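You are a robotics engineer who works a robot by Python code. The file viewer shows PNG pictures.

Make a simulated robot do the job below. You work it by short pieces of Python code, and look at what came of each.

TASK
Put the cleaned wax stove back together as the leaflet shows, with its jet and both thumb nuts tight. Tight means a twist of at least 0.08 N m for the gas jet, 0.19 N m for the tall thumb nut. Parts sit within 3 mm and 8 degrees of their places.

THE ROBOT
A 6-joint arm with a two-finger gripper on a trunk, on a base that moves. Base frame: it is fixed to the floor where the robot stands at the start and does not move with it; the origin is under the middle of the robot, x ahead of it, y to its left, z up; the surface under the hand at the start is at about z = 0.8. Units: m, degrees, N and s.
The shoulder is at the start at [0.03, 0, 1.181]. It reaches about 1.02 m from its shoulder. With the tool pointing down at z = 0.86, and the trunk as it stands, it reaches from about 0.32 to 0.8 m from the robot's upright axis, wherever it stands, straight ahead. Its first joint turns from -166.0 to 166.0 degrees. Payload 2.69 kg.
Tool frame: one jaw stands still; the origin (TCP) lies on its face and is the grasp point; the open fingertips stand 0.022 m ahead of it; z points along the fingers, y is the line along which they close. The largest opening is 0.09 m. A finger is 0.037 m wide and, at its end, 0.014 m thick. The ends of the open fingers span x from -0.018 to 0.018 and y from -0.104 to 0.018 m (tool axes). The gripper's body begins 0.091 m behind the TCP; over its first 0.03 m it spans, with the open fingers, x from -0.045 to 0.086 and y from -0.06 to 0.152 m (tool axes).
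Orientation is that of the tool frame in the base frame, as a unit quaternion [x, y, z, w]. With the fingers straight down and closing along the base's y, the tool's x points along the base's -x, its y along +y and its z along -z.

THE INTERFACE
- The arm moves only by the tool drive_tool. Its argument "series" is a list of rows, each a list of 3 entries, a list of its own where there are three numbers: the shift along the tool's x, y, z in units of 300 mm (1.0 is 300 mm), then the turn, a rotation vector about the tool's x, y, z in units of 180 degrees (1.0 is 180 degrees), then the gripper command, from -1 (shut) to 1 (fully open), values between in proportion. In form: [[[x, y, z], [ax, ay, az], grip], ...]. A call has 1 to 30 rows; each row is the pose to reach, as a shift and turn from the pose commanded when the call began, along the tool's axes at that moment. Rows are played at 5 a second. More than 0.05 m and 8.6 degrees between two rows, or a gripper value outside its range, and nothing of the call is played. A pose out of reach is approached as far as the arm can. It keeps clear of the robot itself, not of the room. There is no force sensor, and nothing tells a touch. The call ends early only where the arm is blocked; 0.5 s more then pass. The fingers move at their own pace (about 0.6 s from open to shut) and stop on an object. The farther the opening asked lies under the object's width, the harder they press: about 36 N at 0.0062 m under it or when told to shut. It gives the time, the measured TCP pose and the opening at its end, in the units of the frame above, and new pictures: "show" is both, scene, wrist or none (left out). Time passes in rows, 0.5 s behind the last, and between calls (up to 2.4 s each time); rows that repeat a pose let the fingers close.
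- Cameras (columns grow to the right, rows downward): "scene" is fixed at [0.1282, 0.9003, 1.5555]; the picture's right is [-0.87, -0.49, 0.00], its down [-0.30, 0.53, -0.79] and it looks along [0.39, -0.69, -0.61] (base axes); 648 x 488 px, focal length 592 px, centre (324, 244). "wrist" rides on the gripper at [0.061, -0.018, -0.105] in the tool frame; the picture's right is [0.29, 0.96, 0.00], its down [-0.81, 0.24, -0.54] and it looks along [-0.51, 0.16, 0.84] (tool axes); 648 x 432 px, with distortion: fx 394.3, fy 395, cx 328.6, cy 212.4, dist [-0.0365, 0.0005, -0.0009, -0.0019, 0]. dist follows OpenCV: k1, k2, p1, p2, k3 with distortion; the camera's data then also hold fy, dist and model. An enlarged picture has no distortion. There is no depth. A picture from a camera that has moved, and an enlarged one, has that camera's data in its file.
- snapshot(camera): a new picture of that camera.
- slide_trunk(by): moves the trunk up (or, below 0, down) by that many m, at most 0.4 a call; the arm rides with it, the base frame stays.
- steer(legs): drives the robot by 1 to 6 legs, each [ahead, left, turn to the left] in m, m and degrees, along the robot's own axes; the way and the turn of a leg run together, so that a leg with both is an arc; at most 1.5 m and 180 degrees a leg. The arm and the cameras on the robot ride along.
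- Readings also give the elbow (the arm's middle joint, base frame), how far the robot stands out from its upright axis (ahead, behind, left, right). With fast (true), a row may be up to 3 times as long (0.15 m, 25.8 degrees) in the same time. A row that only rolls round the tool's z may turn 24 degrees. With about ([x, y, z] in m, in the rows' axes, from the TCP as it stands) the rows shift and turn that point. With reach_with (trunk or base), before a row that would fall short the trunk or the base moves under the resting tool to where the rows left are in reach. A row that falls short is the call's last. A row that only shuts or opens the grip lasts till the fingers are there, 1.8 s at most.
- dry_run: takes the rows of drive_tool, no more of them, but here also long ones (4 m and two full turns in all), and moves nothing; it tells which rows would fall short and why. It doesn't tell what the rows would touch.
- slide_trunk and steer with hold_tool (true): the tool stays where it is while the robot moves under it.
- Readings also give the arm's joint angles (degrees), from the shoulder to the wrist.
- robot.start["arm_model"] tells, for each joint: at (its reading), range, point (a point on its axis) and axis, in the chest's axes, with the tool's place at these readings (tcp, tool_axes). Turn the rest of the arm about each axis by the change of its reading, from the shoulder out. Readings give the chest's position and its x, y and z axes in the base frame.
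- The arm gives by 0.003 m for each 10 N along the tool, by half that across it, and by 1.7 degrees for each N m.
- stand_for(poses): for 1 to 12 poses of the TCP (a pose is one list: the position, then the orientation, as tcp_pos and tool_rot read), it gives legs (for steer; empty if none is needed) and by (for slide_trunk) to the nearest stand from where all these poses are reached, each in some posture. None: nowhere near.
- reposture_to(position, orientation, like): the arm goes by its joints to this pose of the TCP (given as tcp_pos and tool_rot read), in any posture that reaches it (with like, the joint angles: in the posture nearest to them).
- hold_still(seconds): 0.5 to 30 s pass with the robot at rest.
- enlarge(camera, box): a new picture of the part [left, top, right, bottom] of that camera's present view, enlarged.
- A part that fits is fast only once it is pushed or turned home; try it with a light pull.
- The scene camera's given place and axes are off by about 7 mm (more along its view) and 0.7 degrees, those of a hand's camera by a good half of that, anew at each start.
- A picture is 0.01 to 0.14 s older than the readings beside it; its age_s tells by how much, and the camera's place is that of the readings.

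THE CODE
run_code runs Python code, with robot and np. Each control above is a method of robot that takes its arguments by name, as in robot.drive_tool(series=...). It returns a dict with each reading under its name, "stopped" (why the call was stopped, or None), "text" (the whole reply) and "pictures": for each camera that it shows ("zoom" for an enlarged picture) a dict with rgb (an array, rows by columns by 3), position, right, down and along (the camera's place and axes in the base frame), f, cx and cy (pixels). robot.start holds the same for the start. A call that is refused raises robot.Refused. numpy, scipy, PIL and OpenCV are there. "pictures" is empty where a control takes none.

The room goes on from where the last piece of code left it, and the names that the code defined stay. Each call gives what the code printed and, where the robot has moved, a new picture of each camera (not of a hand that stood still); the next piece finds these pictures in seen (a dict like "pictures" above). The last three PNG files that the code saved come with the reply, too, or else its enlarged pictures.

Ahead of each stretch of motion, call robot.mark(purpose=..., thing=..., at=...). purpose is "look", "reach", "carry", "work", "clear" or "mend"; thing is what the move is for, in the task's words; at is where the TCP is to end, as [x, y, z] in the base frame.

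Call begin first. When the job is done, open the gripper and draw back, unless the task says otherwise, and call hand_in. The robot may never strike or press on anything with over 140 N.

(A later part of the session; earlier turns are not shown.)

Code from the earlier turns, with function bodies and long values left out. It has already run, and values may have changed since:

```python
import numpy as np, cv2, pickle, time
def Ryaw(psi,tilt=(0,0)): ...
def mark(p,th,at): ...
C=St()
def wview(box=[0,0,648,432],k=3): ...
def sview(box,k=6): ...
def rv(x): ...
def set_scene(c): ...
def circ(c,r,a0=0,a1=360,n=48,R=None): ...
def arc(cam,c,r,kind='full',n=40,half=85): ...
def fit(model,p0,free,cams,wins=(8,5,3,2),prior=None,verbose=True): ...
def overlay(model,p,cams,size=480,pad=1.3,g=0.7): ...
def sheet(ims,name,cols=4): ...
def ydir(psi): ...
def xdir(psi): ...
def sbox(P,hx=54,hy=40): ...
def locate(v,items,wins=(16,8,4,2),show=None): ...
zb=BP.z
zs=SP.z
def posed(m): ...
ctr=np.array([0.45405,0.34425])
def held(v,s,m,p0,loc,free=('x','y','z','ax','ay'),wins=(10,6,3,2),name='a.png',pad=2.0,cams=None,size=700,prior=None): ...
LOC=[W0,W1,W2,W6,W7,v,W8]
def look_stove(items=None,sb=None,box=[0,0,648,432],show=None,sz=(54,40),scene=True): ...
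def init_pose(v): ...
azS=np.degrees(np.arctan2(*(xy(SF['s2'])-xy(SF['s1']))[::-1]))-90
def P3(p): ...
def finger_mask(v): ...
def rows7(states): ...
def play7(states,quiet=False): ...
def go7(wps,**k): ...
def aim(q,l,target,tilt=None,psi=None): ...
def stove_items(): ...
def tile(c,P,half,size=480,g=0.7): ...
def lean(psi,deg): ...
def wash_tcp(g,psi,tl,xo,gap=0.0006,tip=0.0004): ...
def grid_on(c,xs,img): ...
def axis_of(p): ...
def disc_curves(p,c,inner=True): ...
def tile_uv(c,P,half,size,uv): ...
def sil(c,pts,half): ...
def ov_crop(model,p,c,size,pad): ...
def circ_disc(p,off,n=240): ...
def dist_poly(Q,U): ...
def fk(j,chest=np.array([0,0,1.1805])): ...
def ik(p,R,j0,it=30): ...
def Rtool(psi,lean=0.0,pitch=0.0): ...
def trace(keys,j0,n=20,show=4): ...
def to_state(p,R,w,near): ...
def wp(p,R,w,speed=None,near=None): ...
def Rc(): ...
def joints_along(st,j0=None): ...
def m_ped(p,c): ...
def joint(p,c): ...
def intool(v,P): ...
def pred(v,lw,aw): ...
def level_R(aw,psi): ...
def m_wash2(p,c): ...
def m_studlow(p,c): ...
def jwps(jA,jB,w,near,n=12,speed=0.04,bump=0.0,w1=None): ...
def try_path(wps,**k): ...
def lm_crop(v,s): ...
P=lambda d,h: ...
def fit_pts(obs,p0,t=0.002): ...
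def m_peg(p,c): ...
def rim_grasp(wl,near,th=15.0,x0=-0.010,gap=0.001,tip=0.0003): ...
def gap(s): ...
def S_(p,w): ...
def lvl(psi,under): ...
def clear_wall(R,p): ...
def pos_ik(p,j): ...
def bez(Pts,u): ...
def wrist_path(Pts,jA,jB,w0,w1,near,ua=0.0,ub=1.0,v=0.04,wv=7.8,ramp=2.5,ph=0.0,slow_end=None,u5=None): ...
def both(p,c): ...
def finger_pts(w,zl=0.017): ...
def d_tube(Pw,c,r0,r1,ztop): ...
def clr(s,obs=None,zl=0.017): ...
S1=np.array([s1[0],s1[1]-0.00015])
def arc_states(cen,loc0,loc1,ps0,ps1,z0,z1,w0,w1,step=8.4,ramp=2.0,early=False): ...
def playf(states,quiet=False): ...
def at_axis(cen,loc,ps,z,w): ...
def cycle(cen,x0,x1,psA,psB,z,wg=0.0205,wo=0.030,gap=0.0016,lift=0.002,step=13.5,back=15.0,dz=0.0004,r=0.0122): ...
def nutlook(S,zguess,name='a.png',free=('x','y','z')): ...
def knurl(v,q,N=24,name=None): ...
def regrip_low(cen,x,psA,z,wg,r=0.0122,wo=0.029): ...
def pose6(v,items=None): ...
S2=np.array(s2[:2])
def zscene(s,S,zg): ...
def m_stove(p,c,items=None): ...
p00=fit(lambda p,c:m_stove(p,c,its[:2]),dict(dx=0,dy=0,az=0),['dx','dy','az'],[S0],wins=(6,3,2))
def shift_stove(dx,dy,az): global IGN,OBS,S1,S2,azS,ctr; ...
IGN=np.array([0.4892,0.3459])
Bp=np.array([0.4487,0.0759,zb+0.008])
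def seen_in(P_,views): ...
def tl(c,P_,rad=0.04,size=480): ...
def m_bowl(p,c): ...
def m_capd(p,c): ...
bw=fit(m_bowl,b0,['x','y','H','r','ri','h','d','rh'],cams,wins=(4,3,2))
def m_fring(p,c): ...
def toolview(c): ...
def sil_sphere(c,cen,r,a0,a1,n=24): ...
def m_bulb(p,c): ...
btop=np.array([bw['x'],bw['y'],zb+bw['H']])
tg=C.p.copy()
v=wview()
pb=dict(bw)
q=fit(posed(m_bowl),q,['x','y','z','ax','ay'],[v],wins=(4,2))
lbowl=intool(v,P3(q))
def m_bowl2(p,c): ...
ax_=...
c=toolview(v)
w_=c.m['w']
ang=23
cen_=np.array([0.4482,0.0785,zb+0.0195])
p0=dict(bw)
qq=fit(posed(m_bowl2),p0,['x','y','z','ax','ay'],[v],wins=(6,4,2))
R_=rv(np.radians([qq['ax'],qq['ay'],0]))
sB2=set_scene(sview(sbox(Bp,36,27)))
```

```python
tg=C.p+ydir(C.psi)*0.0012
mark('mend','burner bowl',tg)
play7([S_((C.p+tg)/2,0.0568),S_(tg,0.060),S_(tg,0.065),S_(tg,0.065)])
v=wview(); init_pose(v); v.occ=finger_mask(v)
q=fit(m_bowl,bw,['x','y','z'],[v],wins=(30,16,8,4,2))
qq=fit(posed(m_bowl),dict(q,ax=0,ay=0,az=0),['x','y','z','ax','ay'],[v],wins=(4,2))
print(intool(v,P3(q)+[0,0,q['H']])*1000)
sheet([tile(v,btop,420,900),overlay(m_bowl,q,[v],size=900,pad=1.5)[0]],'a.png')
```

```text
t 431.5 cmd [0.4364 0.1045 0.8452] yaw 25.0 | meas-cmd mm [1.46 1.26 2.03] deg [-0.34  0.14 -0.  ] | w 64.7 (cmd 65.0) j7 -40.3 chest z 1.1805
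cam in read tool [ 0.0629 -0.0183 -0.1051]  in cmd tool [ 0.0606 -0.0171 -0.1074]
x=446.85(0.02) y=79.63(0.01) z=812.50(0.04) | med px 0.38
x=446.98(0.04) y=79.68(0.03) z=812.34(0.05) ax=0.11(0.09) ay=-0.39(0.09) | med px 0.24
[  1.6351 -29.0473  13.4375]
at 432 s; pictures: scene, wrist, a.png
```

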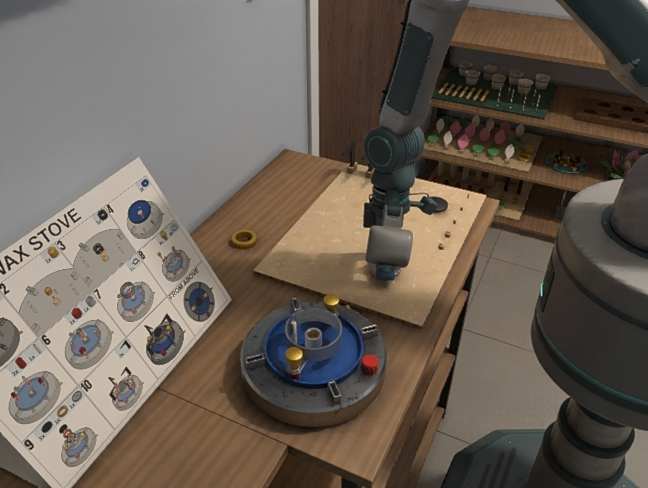

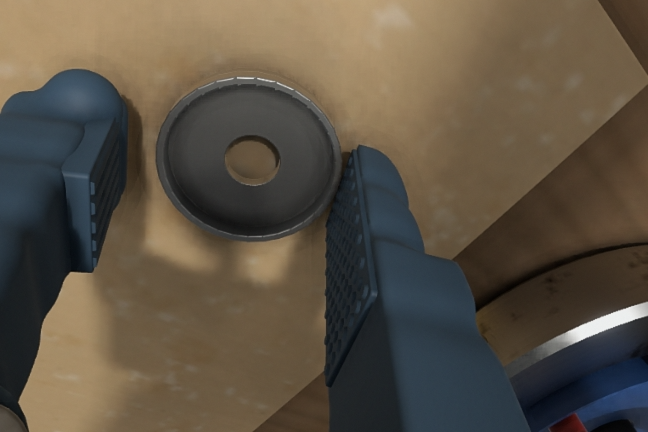

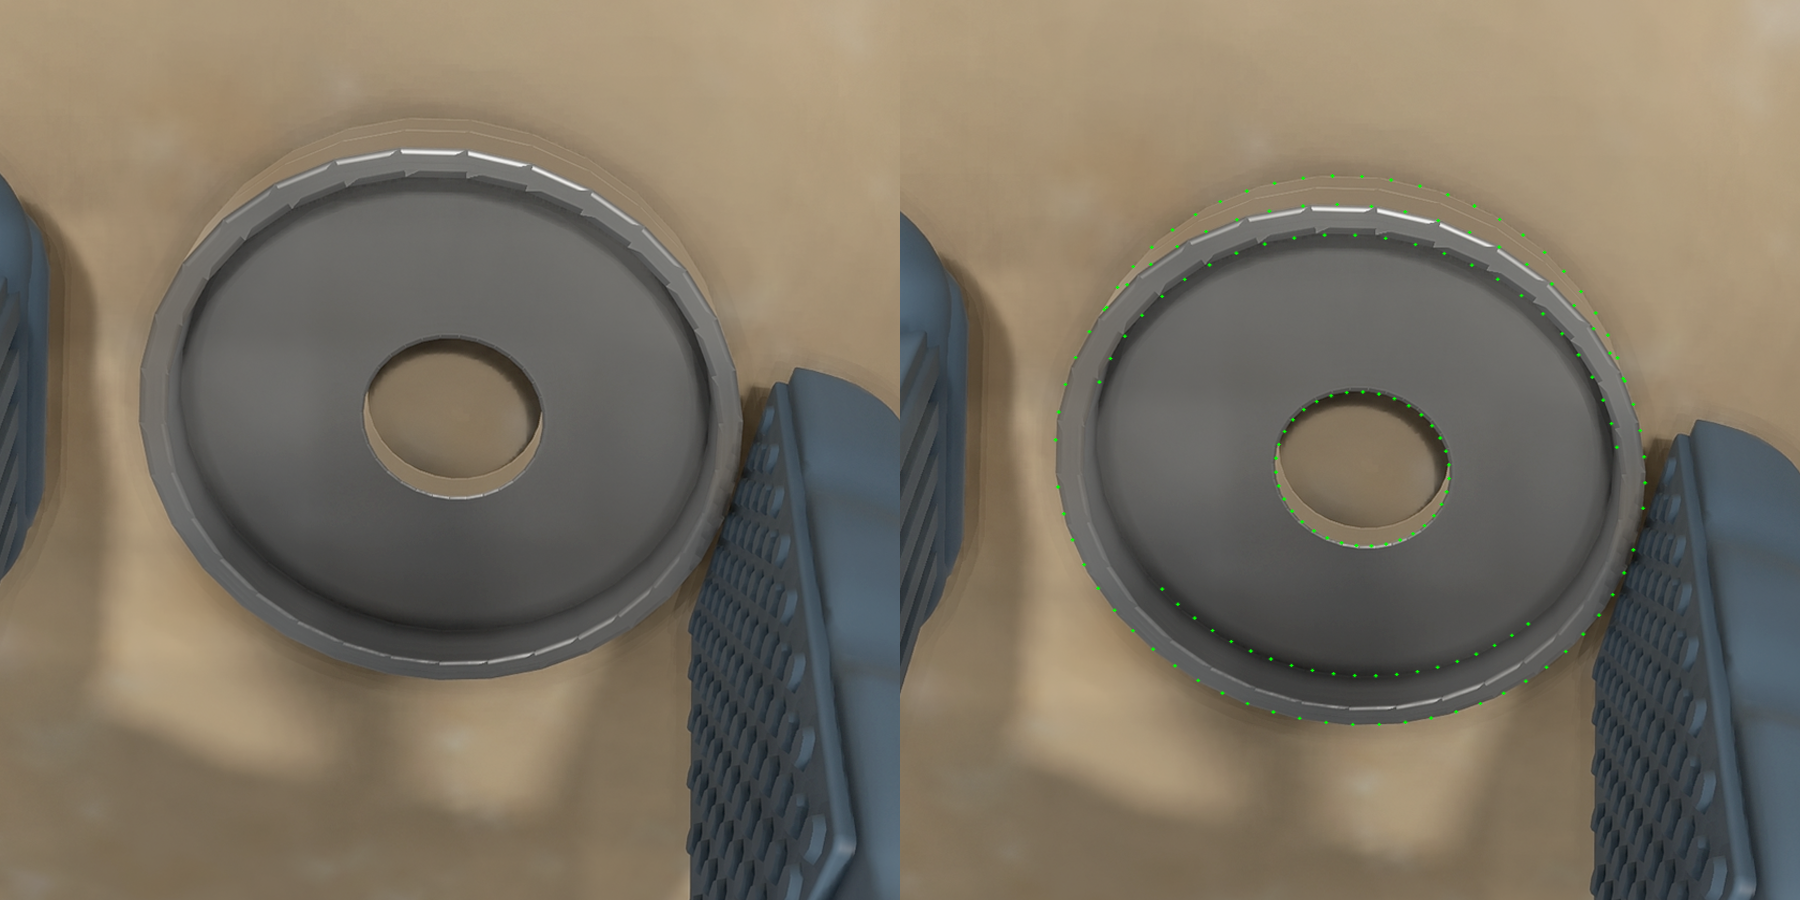

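```python
btop=P3(q)+[0,0,q['H']]; Rb=Rtool(C.psi,5.0); err=v.T[0]-C.p
lb=np.array([0.0,-0.02885-0.0009,0.0072])
tg=btop-Rb@lb-err; print((tg-C.p)*1000,err*1000)
mark('mend','burner bowl',tg)
go7([wp(tg,Rb,0.064,0.003)],acc=2)
v=wview(); init_pose(v); v.occ=finger_mask(v)
q=fit(m_bowl,q,['x','y','z'],[v],wins=(30,16,8,4,2)); print(intool(v,P3(q)+[0,0,q['H']])*1000)
sheet([tile(v,btop,420,900),overlay(m_bowl,q,[v],size=900,pad=1.5)[0]],'a.png')
```

```text
[-2.2558  0.8666 -6.9826] [0.406  0.5144 1.8838]
t 432.9 cmd [0.4342 0.1054 0.8382] yaw 25.0 | meas-cmd mm [-1.88  0.2   3.61] deg [-0.16 -0.09  0.09] | w 63.9 (cmd 64.0) j7 -36.1 chest z 1.1805
cam in read tool [ 0.0611 -0.0174 -0.1043]  in cmd tool [ 0.0627 -0.0159 -0.1079]
x=445.85(0.02) y=79.13(0.01) z=813.43(0.04) | med px 0.32
[ -0.9042 -30.4881   7.7992]
at 433 s; pictures: scene, wrist, a.png
```

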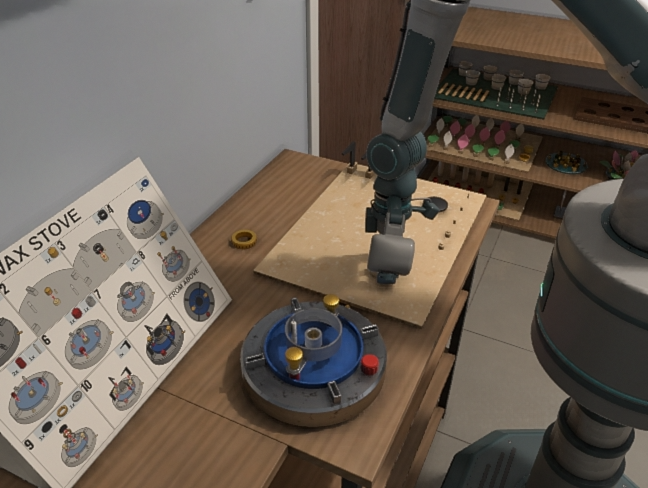

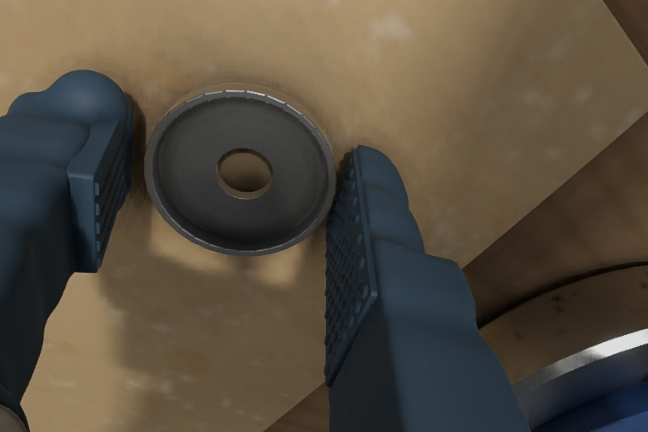

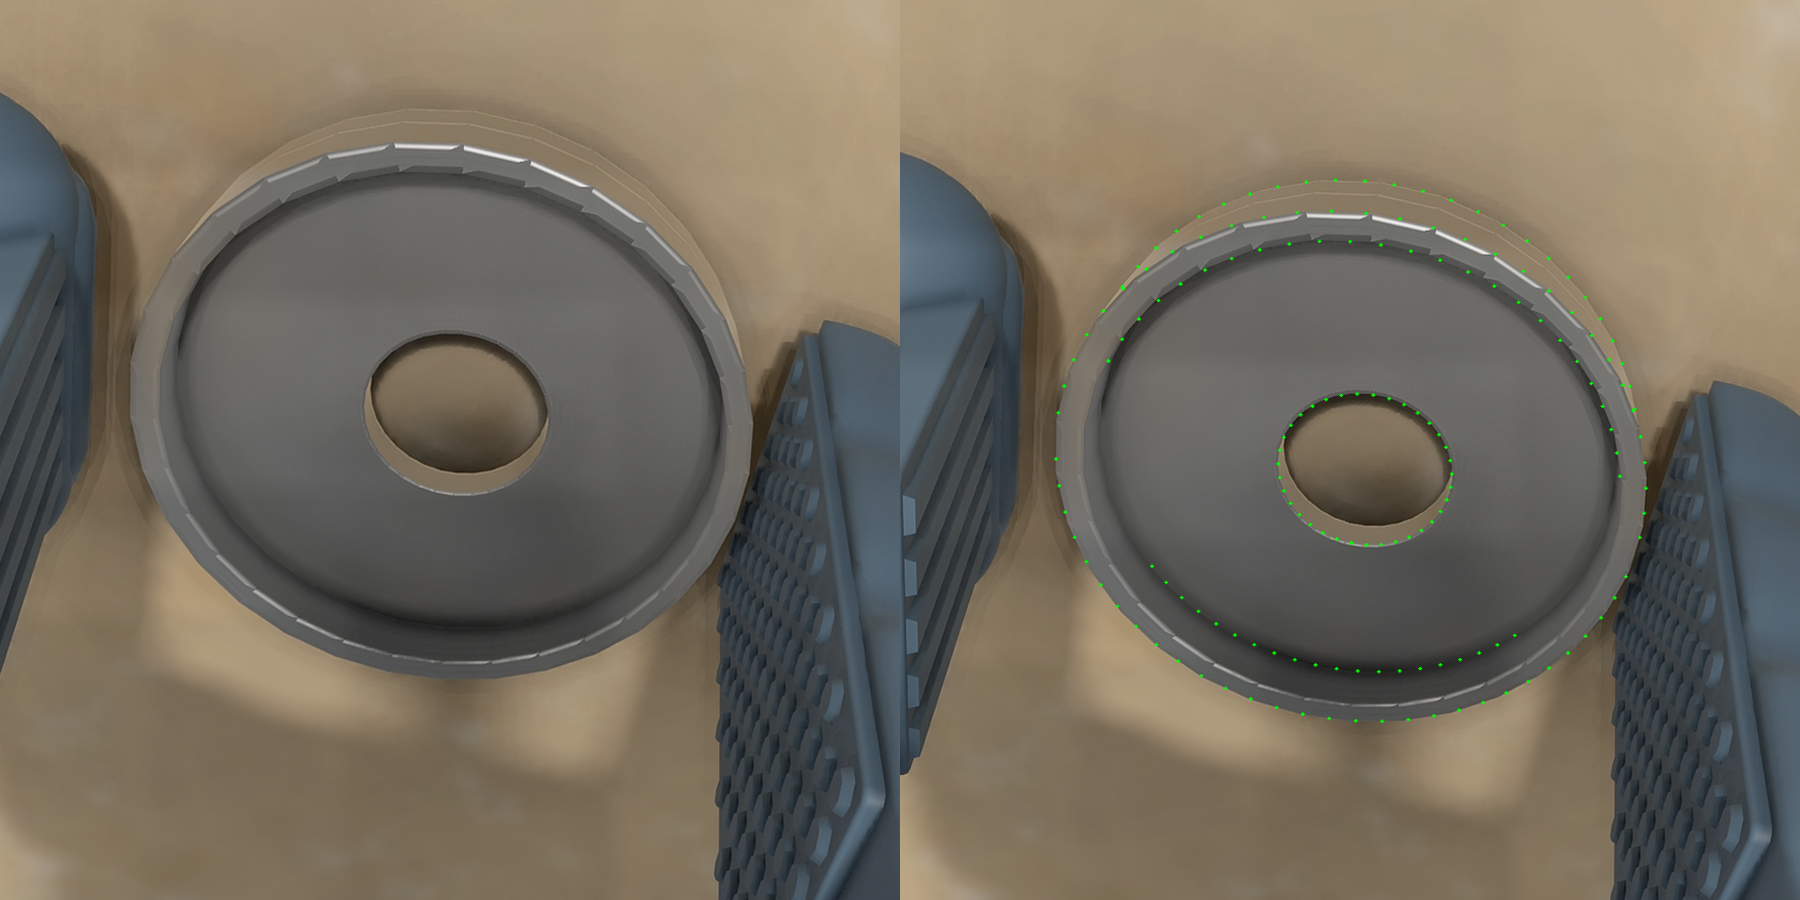

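```python
tg=C.p-ydir(C.psi)*0.0009-[0,0,0.0007]
play7([S_(tg,0.0635),S_(tg,0.0603),S_(tg,0.0572),S_(tg,0.0541),S_(tg,0.0541)])
v=wview(); init_pose(v); v.occ=finger_mask(v)
q=fit(m_bowl,q,['x','y','z'],[v],wins=(30,16,8,4,2))
q=fit(posed(m_bowl),dict(q,ax=0,ay=0,az=0),['x','y','z','ax','ay'],[v],wins=(10,6,4,2))
lbowl=intool(v,P3(q)); print(lbowl*1000)
sheet([tile(v,btop,420,900),overlay(posed(m_bowl),q,[v],size=900,pad=1.5)[0]],'a.png')
```

```text
t 434.5 cmd [0.4346 0.1046 0.8375] yaw 25.0 | meas-cmd mm [-0.46 -0.09  0.91] deg [-0.33  0.11 -0.03] | w 56.5 (cmd 54.1) j7 -35.4 chest z 1.1805
cam in read tool [ 0.0607 -0.017  -0.1055]  in cmd tool [ 0.0607 -0.0163 -0.1067]
x=446.25(0.02) y=80.14(0.01) z=812.22(0.04) | med px 0.42
x=446.22(0.04) y=80.25(0.03) z=812.23(0.06) ax=0.54(0.09) ay=0.13(0.09) | med px 0.27
[ -0.4722 -29.6315  24.2139]
at 435 s; pictures: scene, wrist, a.png
```

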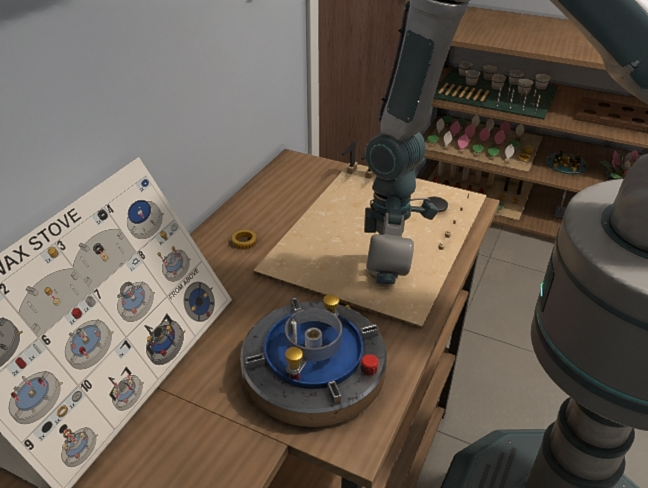

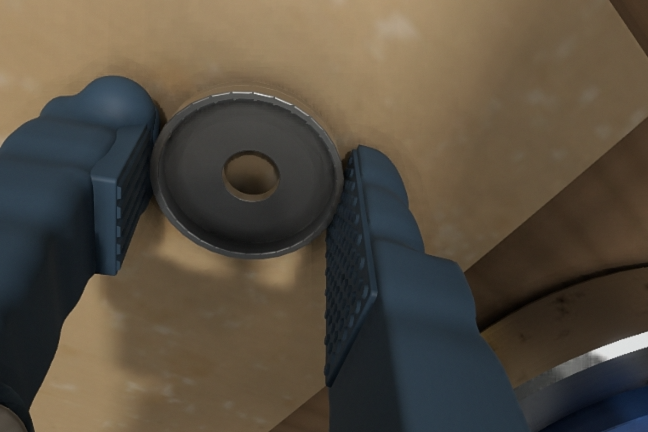

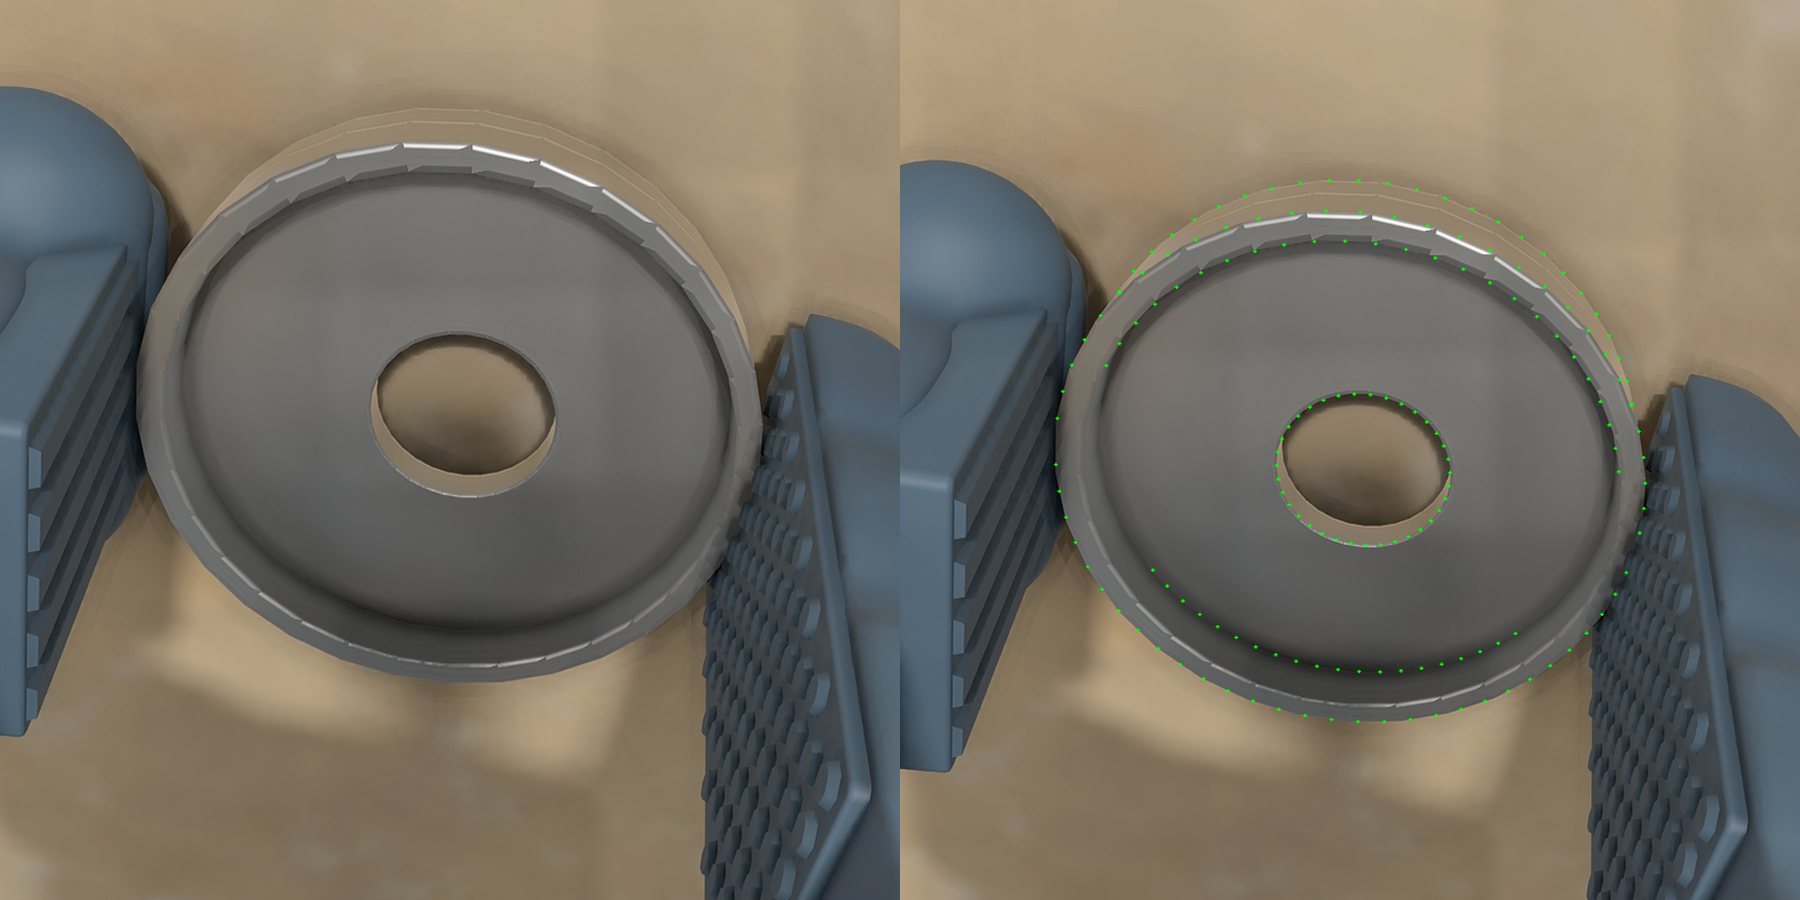

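```python
sS=set_scene(sview([230,285,392,425],4))
its=stove_items(); p01=fit(lambda p,c:m_stove(p,c,its[:2]),dict(dx=0,dy=0,az=0),['dx','dy','az'],[sS],wins=(6,3,2))
shift_stove(p01['dx']-p00['dx'],p01['dy']-p00['dy'],p01['az']-p00['az']); print(ctr,azS)
OBS=[(ctr,0.0409,0.0434,zs+0.0496),(IGN,-1,0.0044,zs+0.047),(IGN,-1,0.0012,zs+0.052),(S1,-1,0.0125,zs+0.0556),(S2,-1,0.0125,zs+0.0556)]
sT=set_scene(sview(sbox(np.r_[ctr,zs+0.036],45,36)))
def m_tubetop(p,c):
    o=(p['x'],p['y'],p['z']); return [arc(c,o,p['r'],n=72),arc(c,o,p['ri'],n=60)]
views=[c for c in LOC[-9:] if c.T[0][1]>0.35]
for c in views: locate(c,stove_items(),wins=(4,2))
t0=dict(x=ctr[0],y=ctr[1],z=zs+0.036,r=0.01295,ri=0.0102)
tb=fit(m_tubetop,t0,['x','y','z','r','ri'],[sT]+views,wins=(8,5,3,2)); print((P3(tb)-np.r_[ctr,zs])*1000)
sheet(overlay(m_tubetop,tb,[sT]+views[-3:],pad=2.2),'a.png')
```

```text
dx=-0.01(0.02) dy=0.07(0.02) az=0.00(0.02) | med px 0.22
[0.4533 0.3436] 2.924899810389125
dx=0.03(0.01) dy=0.10(0.01) dz=0.01(0.02) | med px 0.44
true tcp [0.464  0.4122 0.9135] true-cmd mm [-0.29 -0.14  1.84]
dx=0.03(0.02) dy=0.10(0.01) dz=0.00(0.03) | med px 0.34
true tcp [0.4649 0.4094 0.9133] true-cmd mm [-0.29  0.09  1.63]
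dx=0.02(0.02) dy=0.10(0.01) dz=0.02(0.03) | med px 0.39
true tcp [0.4658 0.4061 0.9146] true-cmd mm [0.37 0.23 2.96]
dx=0.02(0.02) dy=0.10(0.01) dz=0.01(0.03) | med px 0.41
true tcp [0.4653 0.4064 0.9132] true-cmd mm [-0.38  0.37  1.56]
dx=0.01(0.01) dy=0.09(0.01) dz=0.03(0.02) | med px 0.36
true tcp [0.4581 0.4205 0.9065] true-cmd mm [-0.42  0.95  1.29]
dx=0.03(0.01) dy=0.10(0.01) dz=0.00(0.02) | med px 0.32
true tcp [0.4613 0.418  0.9067] true-cmd mm [0.08 0.75 1.42]
dx=0.03(0.01) dy=0.10(0.01) dz=0.01(0.02) | med px 0.39
true tcp [0.4628 0.4161 0.9066] true-cmd mm [-0.09  0.91  1.38]
x=454.00(0.01) y=343.49(0.06) z=882.45(0.05) r=13.00(0.01) ri=10.14(0.01) | med px 0.24
[ 0.7147 -0.0805 36.016 ]
at 435 s; pictures: a.png
```

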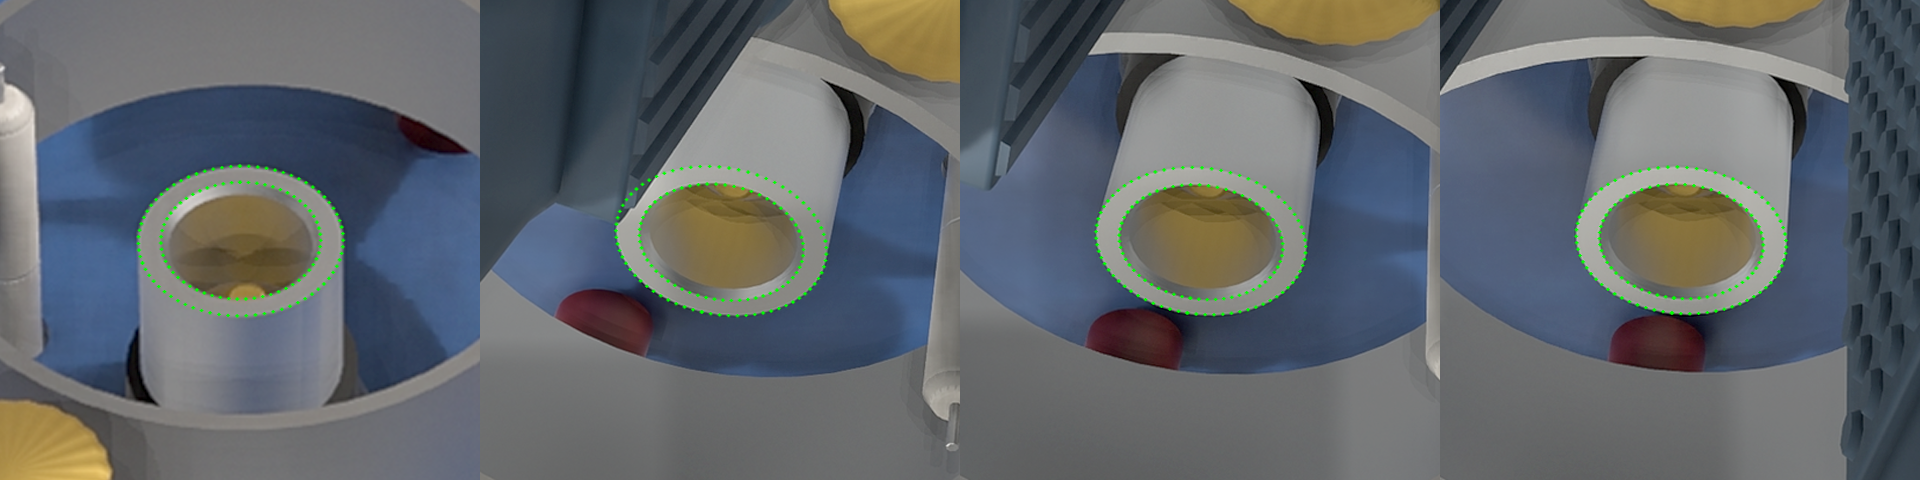

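```python
TB=np.array([tb['x'],tb['y']])
def level_for(q,v,psi):
    """hand orientation at yaw psi that makes the held part's axis upright"""
    a=v.T[1].T@(rv(np.radians([q['ax'],q['ay'],0]))@[0,0,1.0]); R0=Ryaw(psi); b=R0@a; ax=np.cross(b,[0,0,1.0])
    return rv(ax/np.linalg.norm(ax)*np.arcsin(np.linalg.norm(ax)))@R0
ps=131.0; Rq=level_for(q,v,ps); print(to_state(C.p,Rq,0,ps)[3:])
hov=np.r_[TB,zs+0.0505]-Rq@lbowl-np.array([-0.0003,0,0.0015])
jA,_=ik(C.p,Rc(),C.m['j']); jB,e=ik(hov,Rq,[-37,48,0,100,0,30,-95])
Pts=[C.p,C.p+[0,0,0.06],C.p+[0,0.05,0.12],hov+[0,-0.12,0.045],hov+[0,-0.01,0.035],hov]
st,JJ=wrist_path(Pts,jA,jB,C.w,C.w,C.psi,ua=0.06,ub=0.9,v=0.04,ramp=3.5)
print(len(st),robot.dry_run(series=rows7(st[:30]))['text'][:100])
def part_clr(s_,l_,r_,h_=0.0):
    R=Ryaw(s_[3],s_[5:7]); o=s_[:3]+R@l_+[0,0,h_]; return min(d_tube(np.r_[circ(o,r_),circ(o,r_/2)],*ob) for ob in OBS)*1000
for s_ in st: print(s_[:3].round(3),round(s_[3]),s_[5:].round(0),np.round(clr(s_),1),round(part_clr(s_,lbowl,0.017)),round(part_clr(s_,lbowl,0.029,0.008)))
```

```text
[131.       0.      -2.9705   3.1192]
18 every row is in reach
[0.435 0.105 0.845] 25 [5. 2.] [136.  203.3] 171 159
[0.435 0.108 0.863] 27 [5. 1.] [132.9 198.9] 167 155
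[0.435 0.116 0.883] 33 [5. 0.] [125.7 187.3] 158 146
[0.434 0.126 0.902] 40 [ 6. -0.] [116.2 170.7] 145 133
[0.434 0.138 0.915] 48 [ 6. -0.] [105.8 153. ] 130 118
[0.434 0.15  0.926] 55 [6. 0.] [ 95.8 135.2] 115 103
[0.434 0.163 0.934] 63 [5. 0.] [ 85.9 117.4] 99 88
[0.434 0.176 0.941] 71 [5. 1.] [75.7 99.4] 83 73
[0.434 0.19  0.946] 78 [4. 1.] [64.7 81.4] 67 59
[0.434 0.205 0.949] 86 [4. 2.] [54.2 64.4] 51 46
[0.434 0.221 0.952] 93 [3. 2.] [45.1 49.5] 37 36
[0.434 0.237 0.953] 101 [2. 2.] [38.1 39.3] 27 34
[0.434 0.254 0.952] 108 [1. 3.] [33.9 36.3] 25 33
[0.434 0.273 0.95 ] 116 [-0.  3.] [28.6 34.3] 22 30
[0.434 0.293 0.945] 124 [-1.  3.] [20.9 27.4] 17 25
[0.434 0.309 0.938] 129 [-2.  3.] [15.3 18.5] 18 19
[0.434 0.322 0.928] 131 [-3.  3.] [10.2  8.4] 15 12
[0.434 0.325 0.922] 131 [-3.  3.] [4.7 3.8] 13 7
at 435 s; pictures: scene, wrist
```

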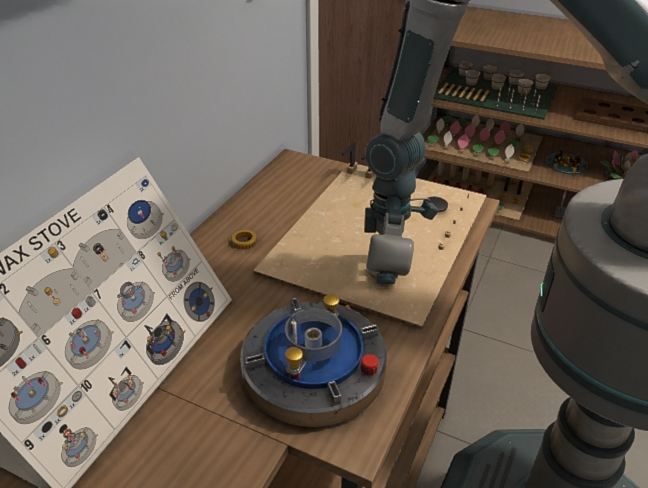

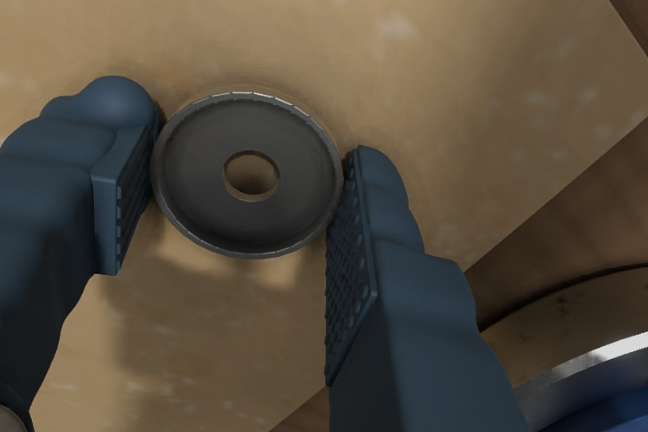

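```python
mark('carry','burner bowl',hov)
play7(st)
v,s=look_stove(sb=np.r_[TB,zs+0.06],show='b.png')
q,l=held(v,s,m_bowl,bw,lbowl,pad=1.6,size=900)
print((P3(q)-np.r_[TB,zs])*1000,l*1000)
```

```text
t 438.6 cmd [0.4336 0.325  0.9218] yaw 131.0 | meas-cmd mm [-0.53 -0.8   1.29] deg [-0.07 -0.1  -0.08] | w 56.5 (cmd 54.1) j7 -91.1 chest z 1.1803
cam in read tool [ 0.0613 -0.0186 -0.1064]  in cmd tool [ 0.0614 -0.0175 -0.1077]
dx=-0.11(0.01) dy=-0.29(0.01) dz=-0.15(0.03) | med px 0.47
true tcp [0.4334 0.3244 0.9235] true-cmd mm [-0.24 -0.61  1.66]
x=454.04(0.02) y=342.94(0.02) z=896.83(0.02) ax=-0.21(0.07) ay=0.36(0.07) | med px 0.44
in tool [ -0.69 -29.65  24.5 ] tilt [-0.4 -0.1]
[ 0.0318 -0.5538 50.3927] [ -0.6894 -29.6467  24.5002]
at 439 s; pictures: scene, wrist, b.png, a.png
```

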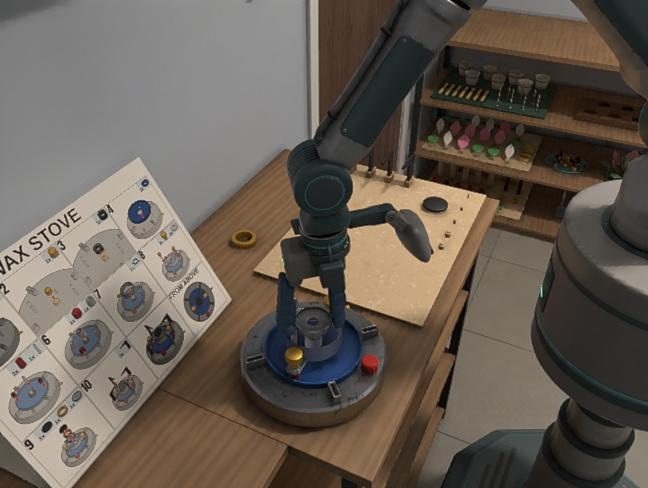

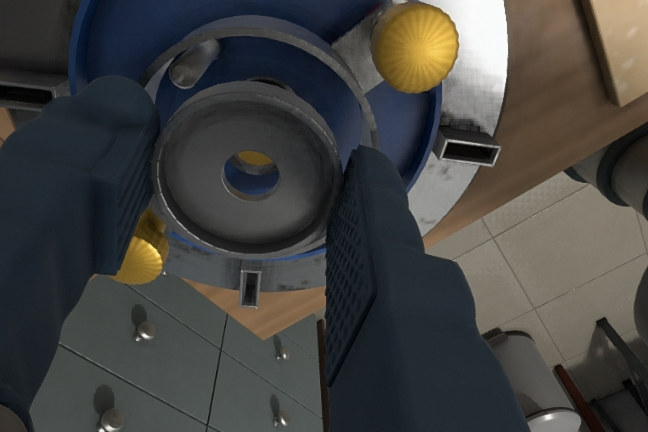

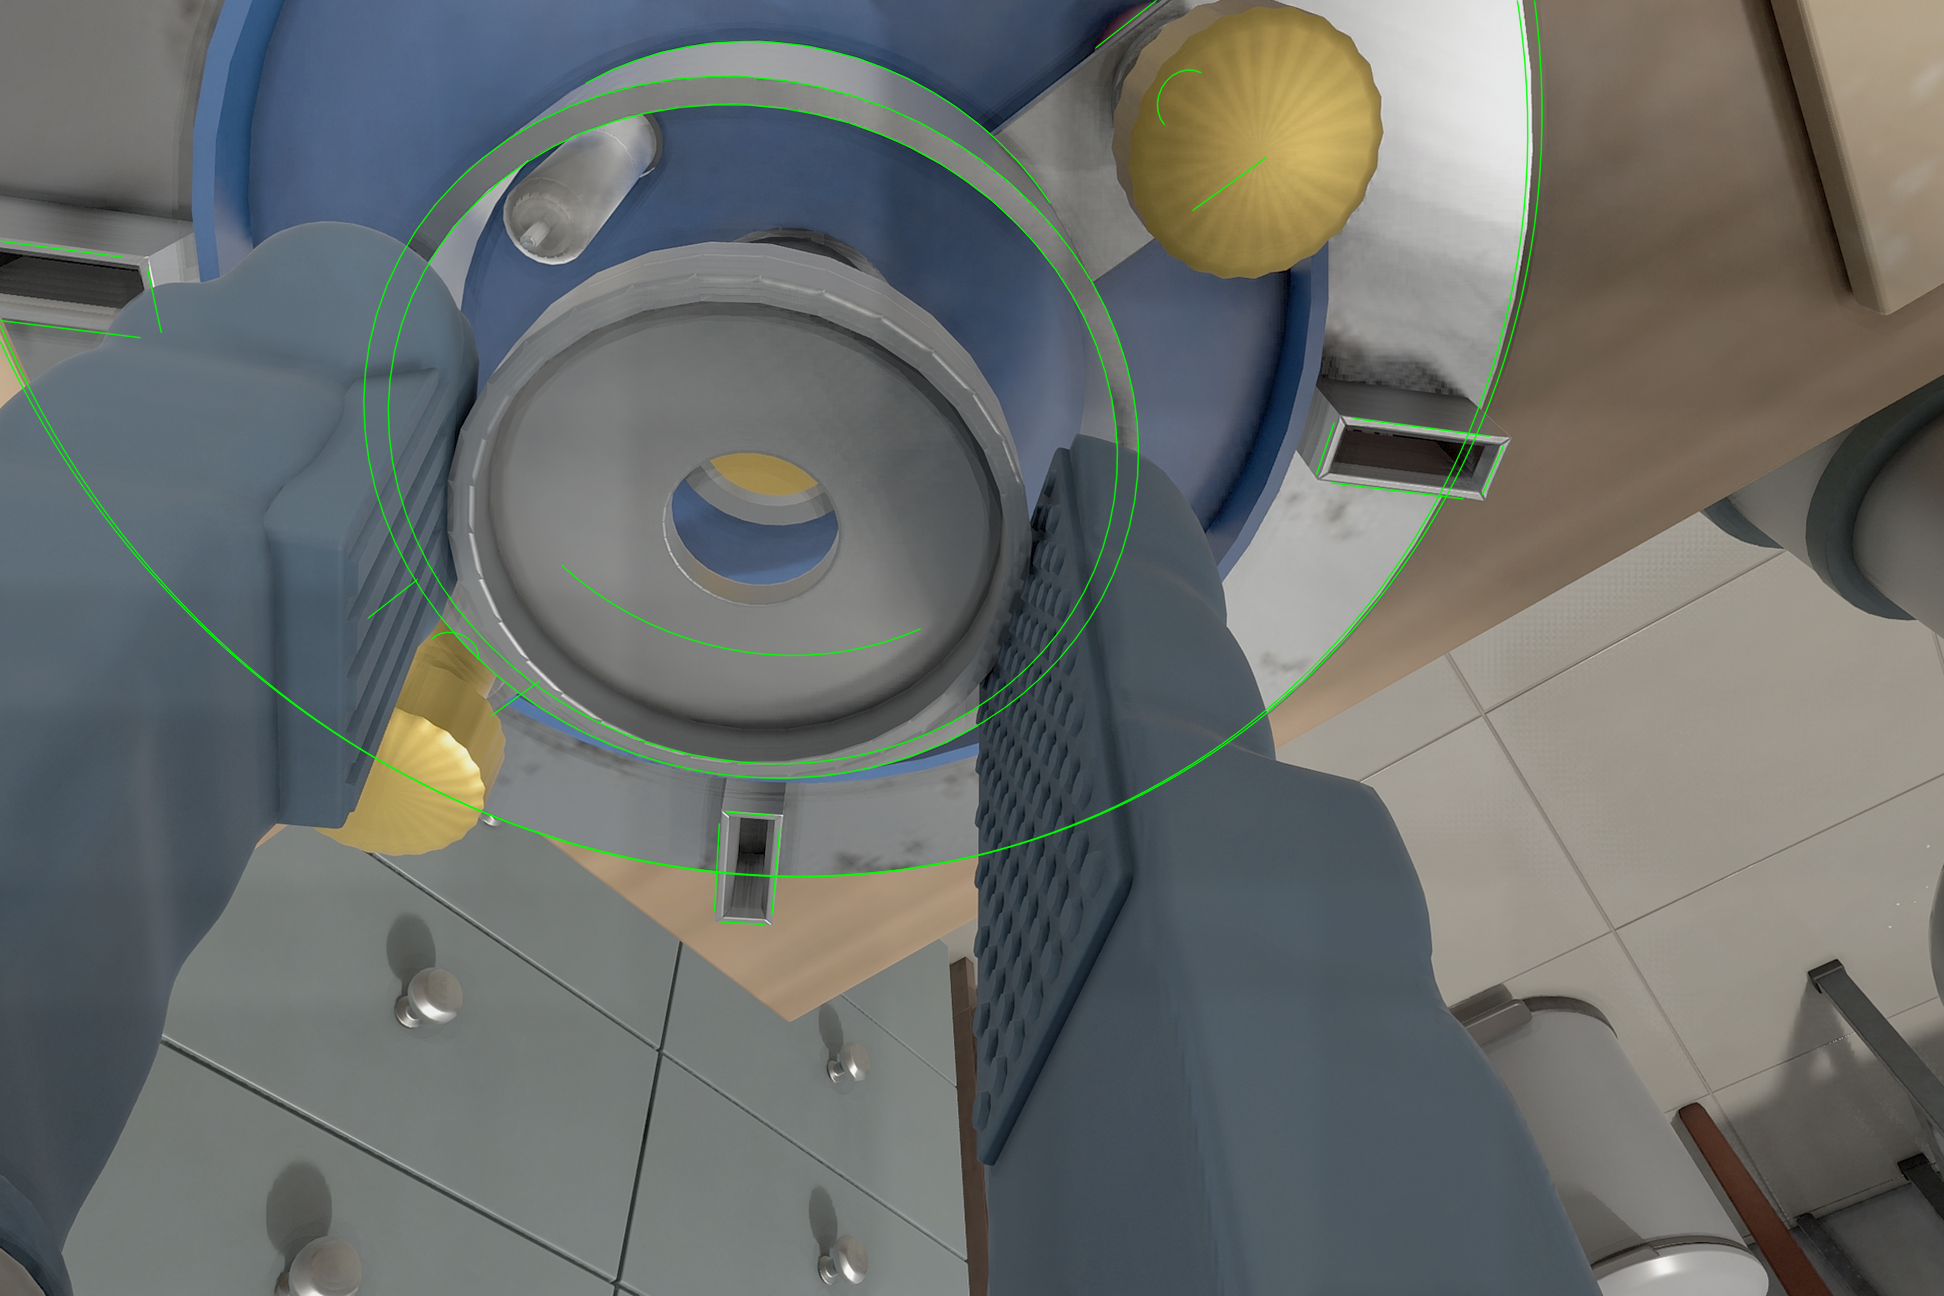

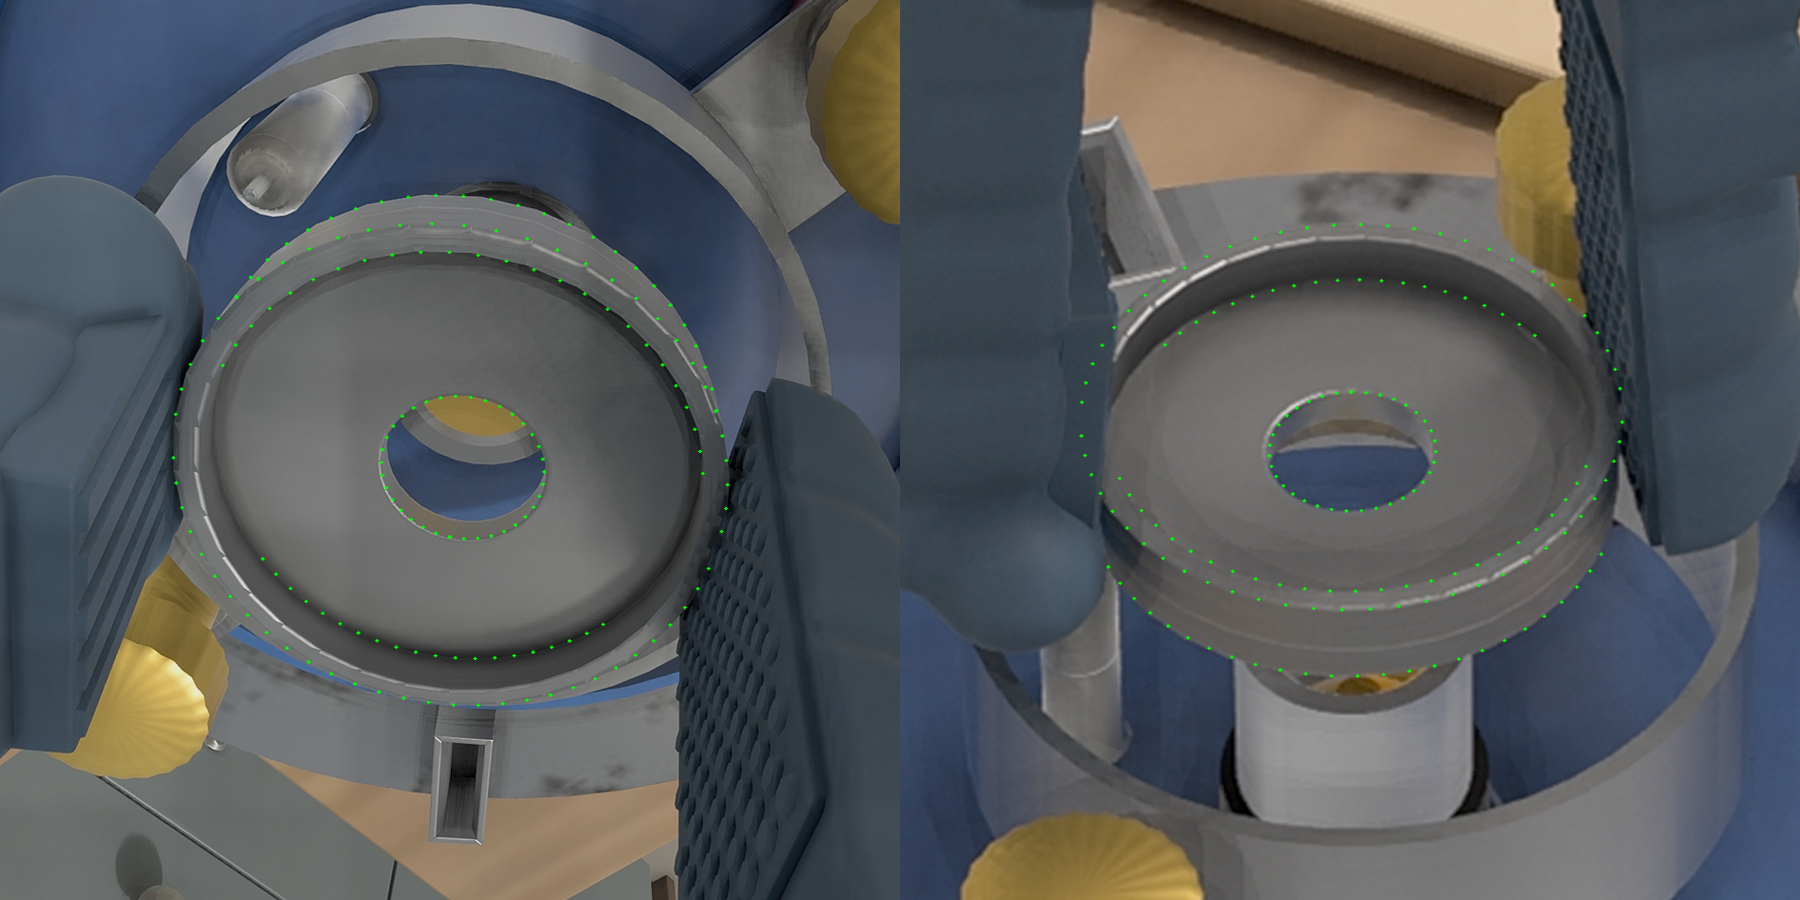

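```python
lbowl=l.copy(); bias=ydir(C.psi)[:2]*0.0002
tg=aim(q,l,np.r_[TB+bias,zs+0.0452])
mark('carry','burner bowl',tg)
go7([(tg,C.psi,C.w,0.002)],acc=2)
v,s=look_stove(sb=np.r_[TB,zs+0.055],show=None)
q,l=held(v,s,m_bowl,bw,lbowl,pad=1.6,size=900)
print((P3(q)-np.r_[TB,zs])*1000,l*1000)
```

```text
t 439.9 cmd [0.4334 0.3254 0.9166] yaw 131.0 | meas-cmd mm [0.15 1.57 2.69] deg [-0.07 -0.11 -0.18] | w 56.5 (cmd 54.1) j7 -91.0 chest z 1.1803
cam in read tool [ 0.0609 -0.0169 -0.1049]  in cmd tool [ 0.0597 -0.0176 -0.1078]
dx=-0.30(0.01) dy=-1.13(0.01) dz=-0.70(0.02) | med px 0.50
true tcp [0.433  0.3257 0.9187] true-cmd mm [-0.43  0.31  2.06]
x=453.78(0.02) y=344.18(0.02) z=892.40(0.02) ax=-0.04(0.06) ay=0.09(0.06) | med px 0.28
in tool [ -0.48 -29.61  24.17] tilt [-0.1 -0. ]
[-0.2276  0.694  45.9666] [ -0.4798 -29.6108  24.1655]
at 440 s; pictures: scene, wrist, a.png
```

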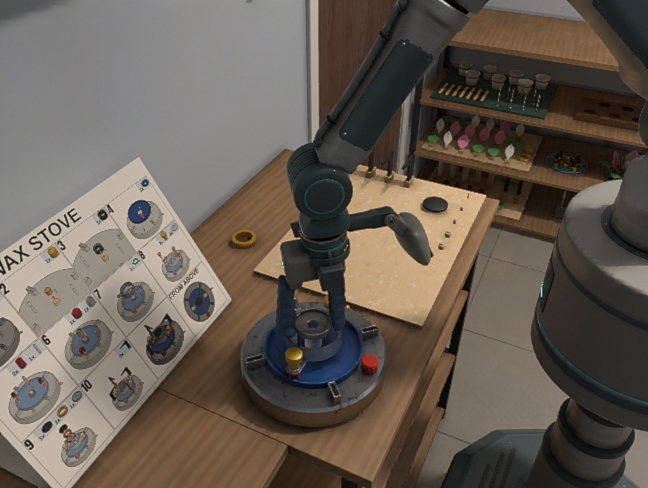

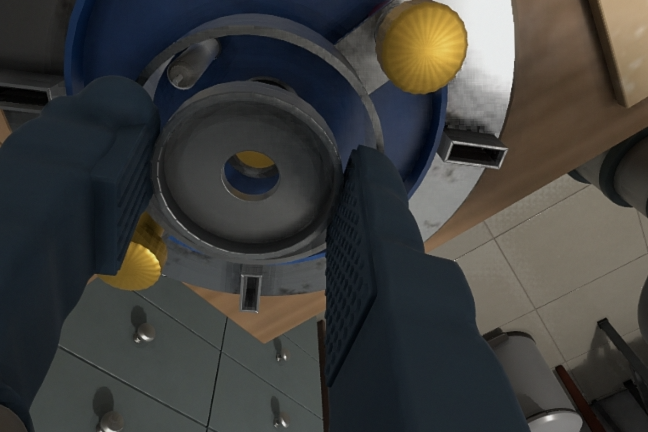

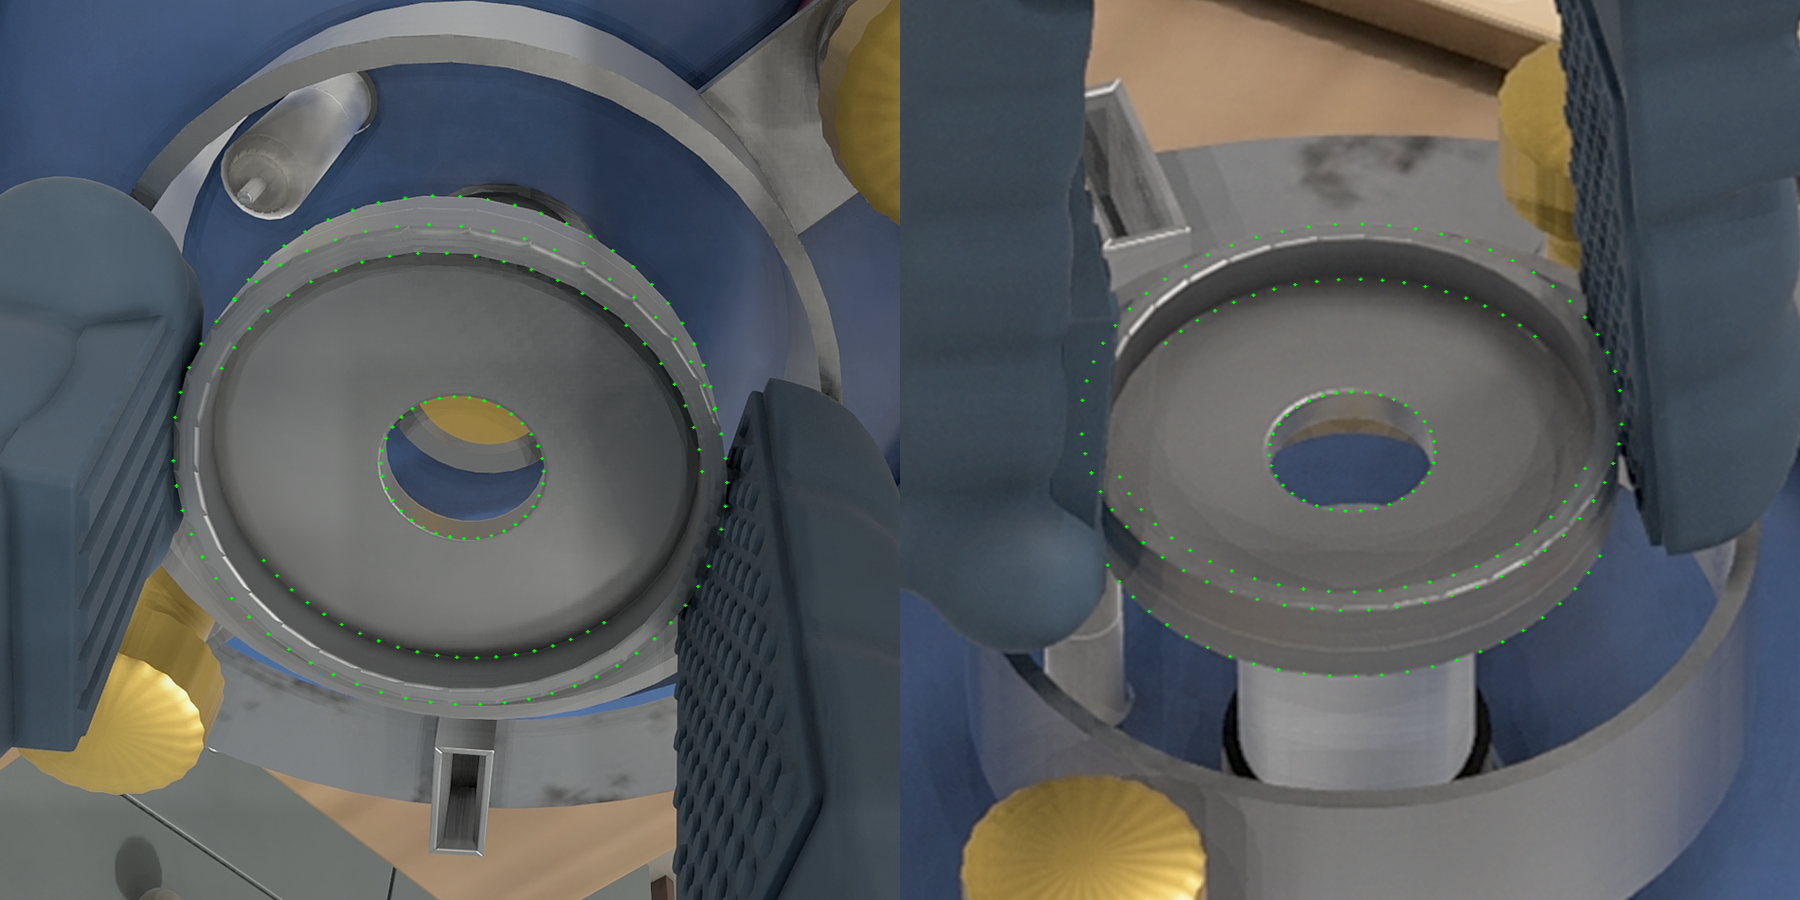

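```python
tg=aim(q,l,np.r_[TB+bias+[0,0.0001],zs+0.0452])
go7([(tg,C.psi,C.w,0.001)],acc=1.5)
v,s=look_stove(sb=np.r_[TB,zs+0.055],show=None)
q,l=held(v,s,m_bowl,bw,lbowl,pad=1.6,size=700)
print((P3(q)-np.r_[TB,zs])*1000,l*1000)
```

```text
t 440.8 cmd [0.4335 0.3247 0.9158] yaw 131.0 | meas-cmd mm [-1.62  1.5   1.85] deg [-0.07 -0.11 -0.18] | w 56.5 (cmd 54.1) j7 -91.0 chest z 1.1803
cam in read tool [ 0.0612 -0.019  -0.1051]  in cmd tool [ 0.0589 -0.0183 -0.107 ]
dx=0.09(0.02) dy=-0.85(0.01) dz=-0.30(0.02) | med px 0.51
true tcp [0.4328 0.3251 0.9173] true-cmd mm [-0.76  0.35  1.46]
x=453.58(0.02) y=343.41(0.02) z=891.16(0.02) ax=-0.10(0.06) ay=-0.13(0.06) | med px 0.24
in tool [ -0.38 -29.62  24.01] tilt [0.  0.2]
[-0.4295 -0.0754 44.7197] [ -0.3809 -29.6209  24.0082]
at 441 s; pictures: scene, wrist, a.png
```

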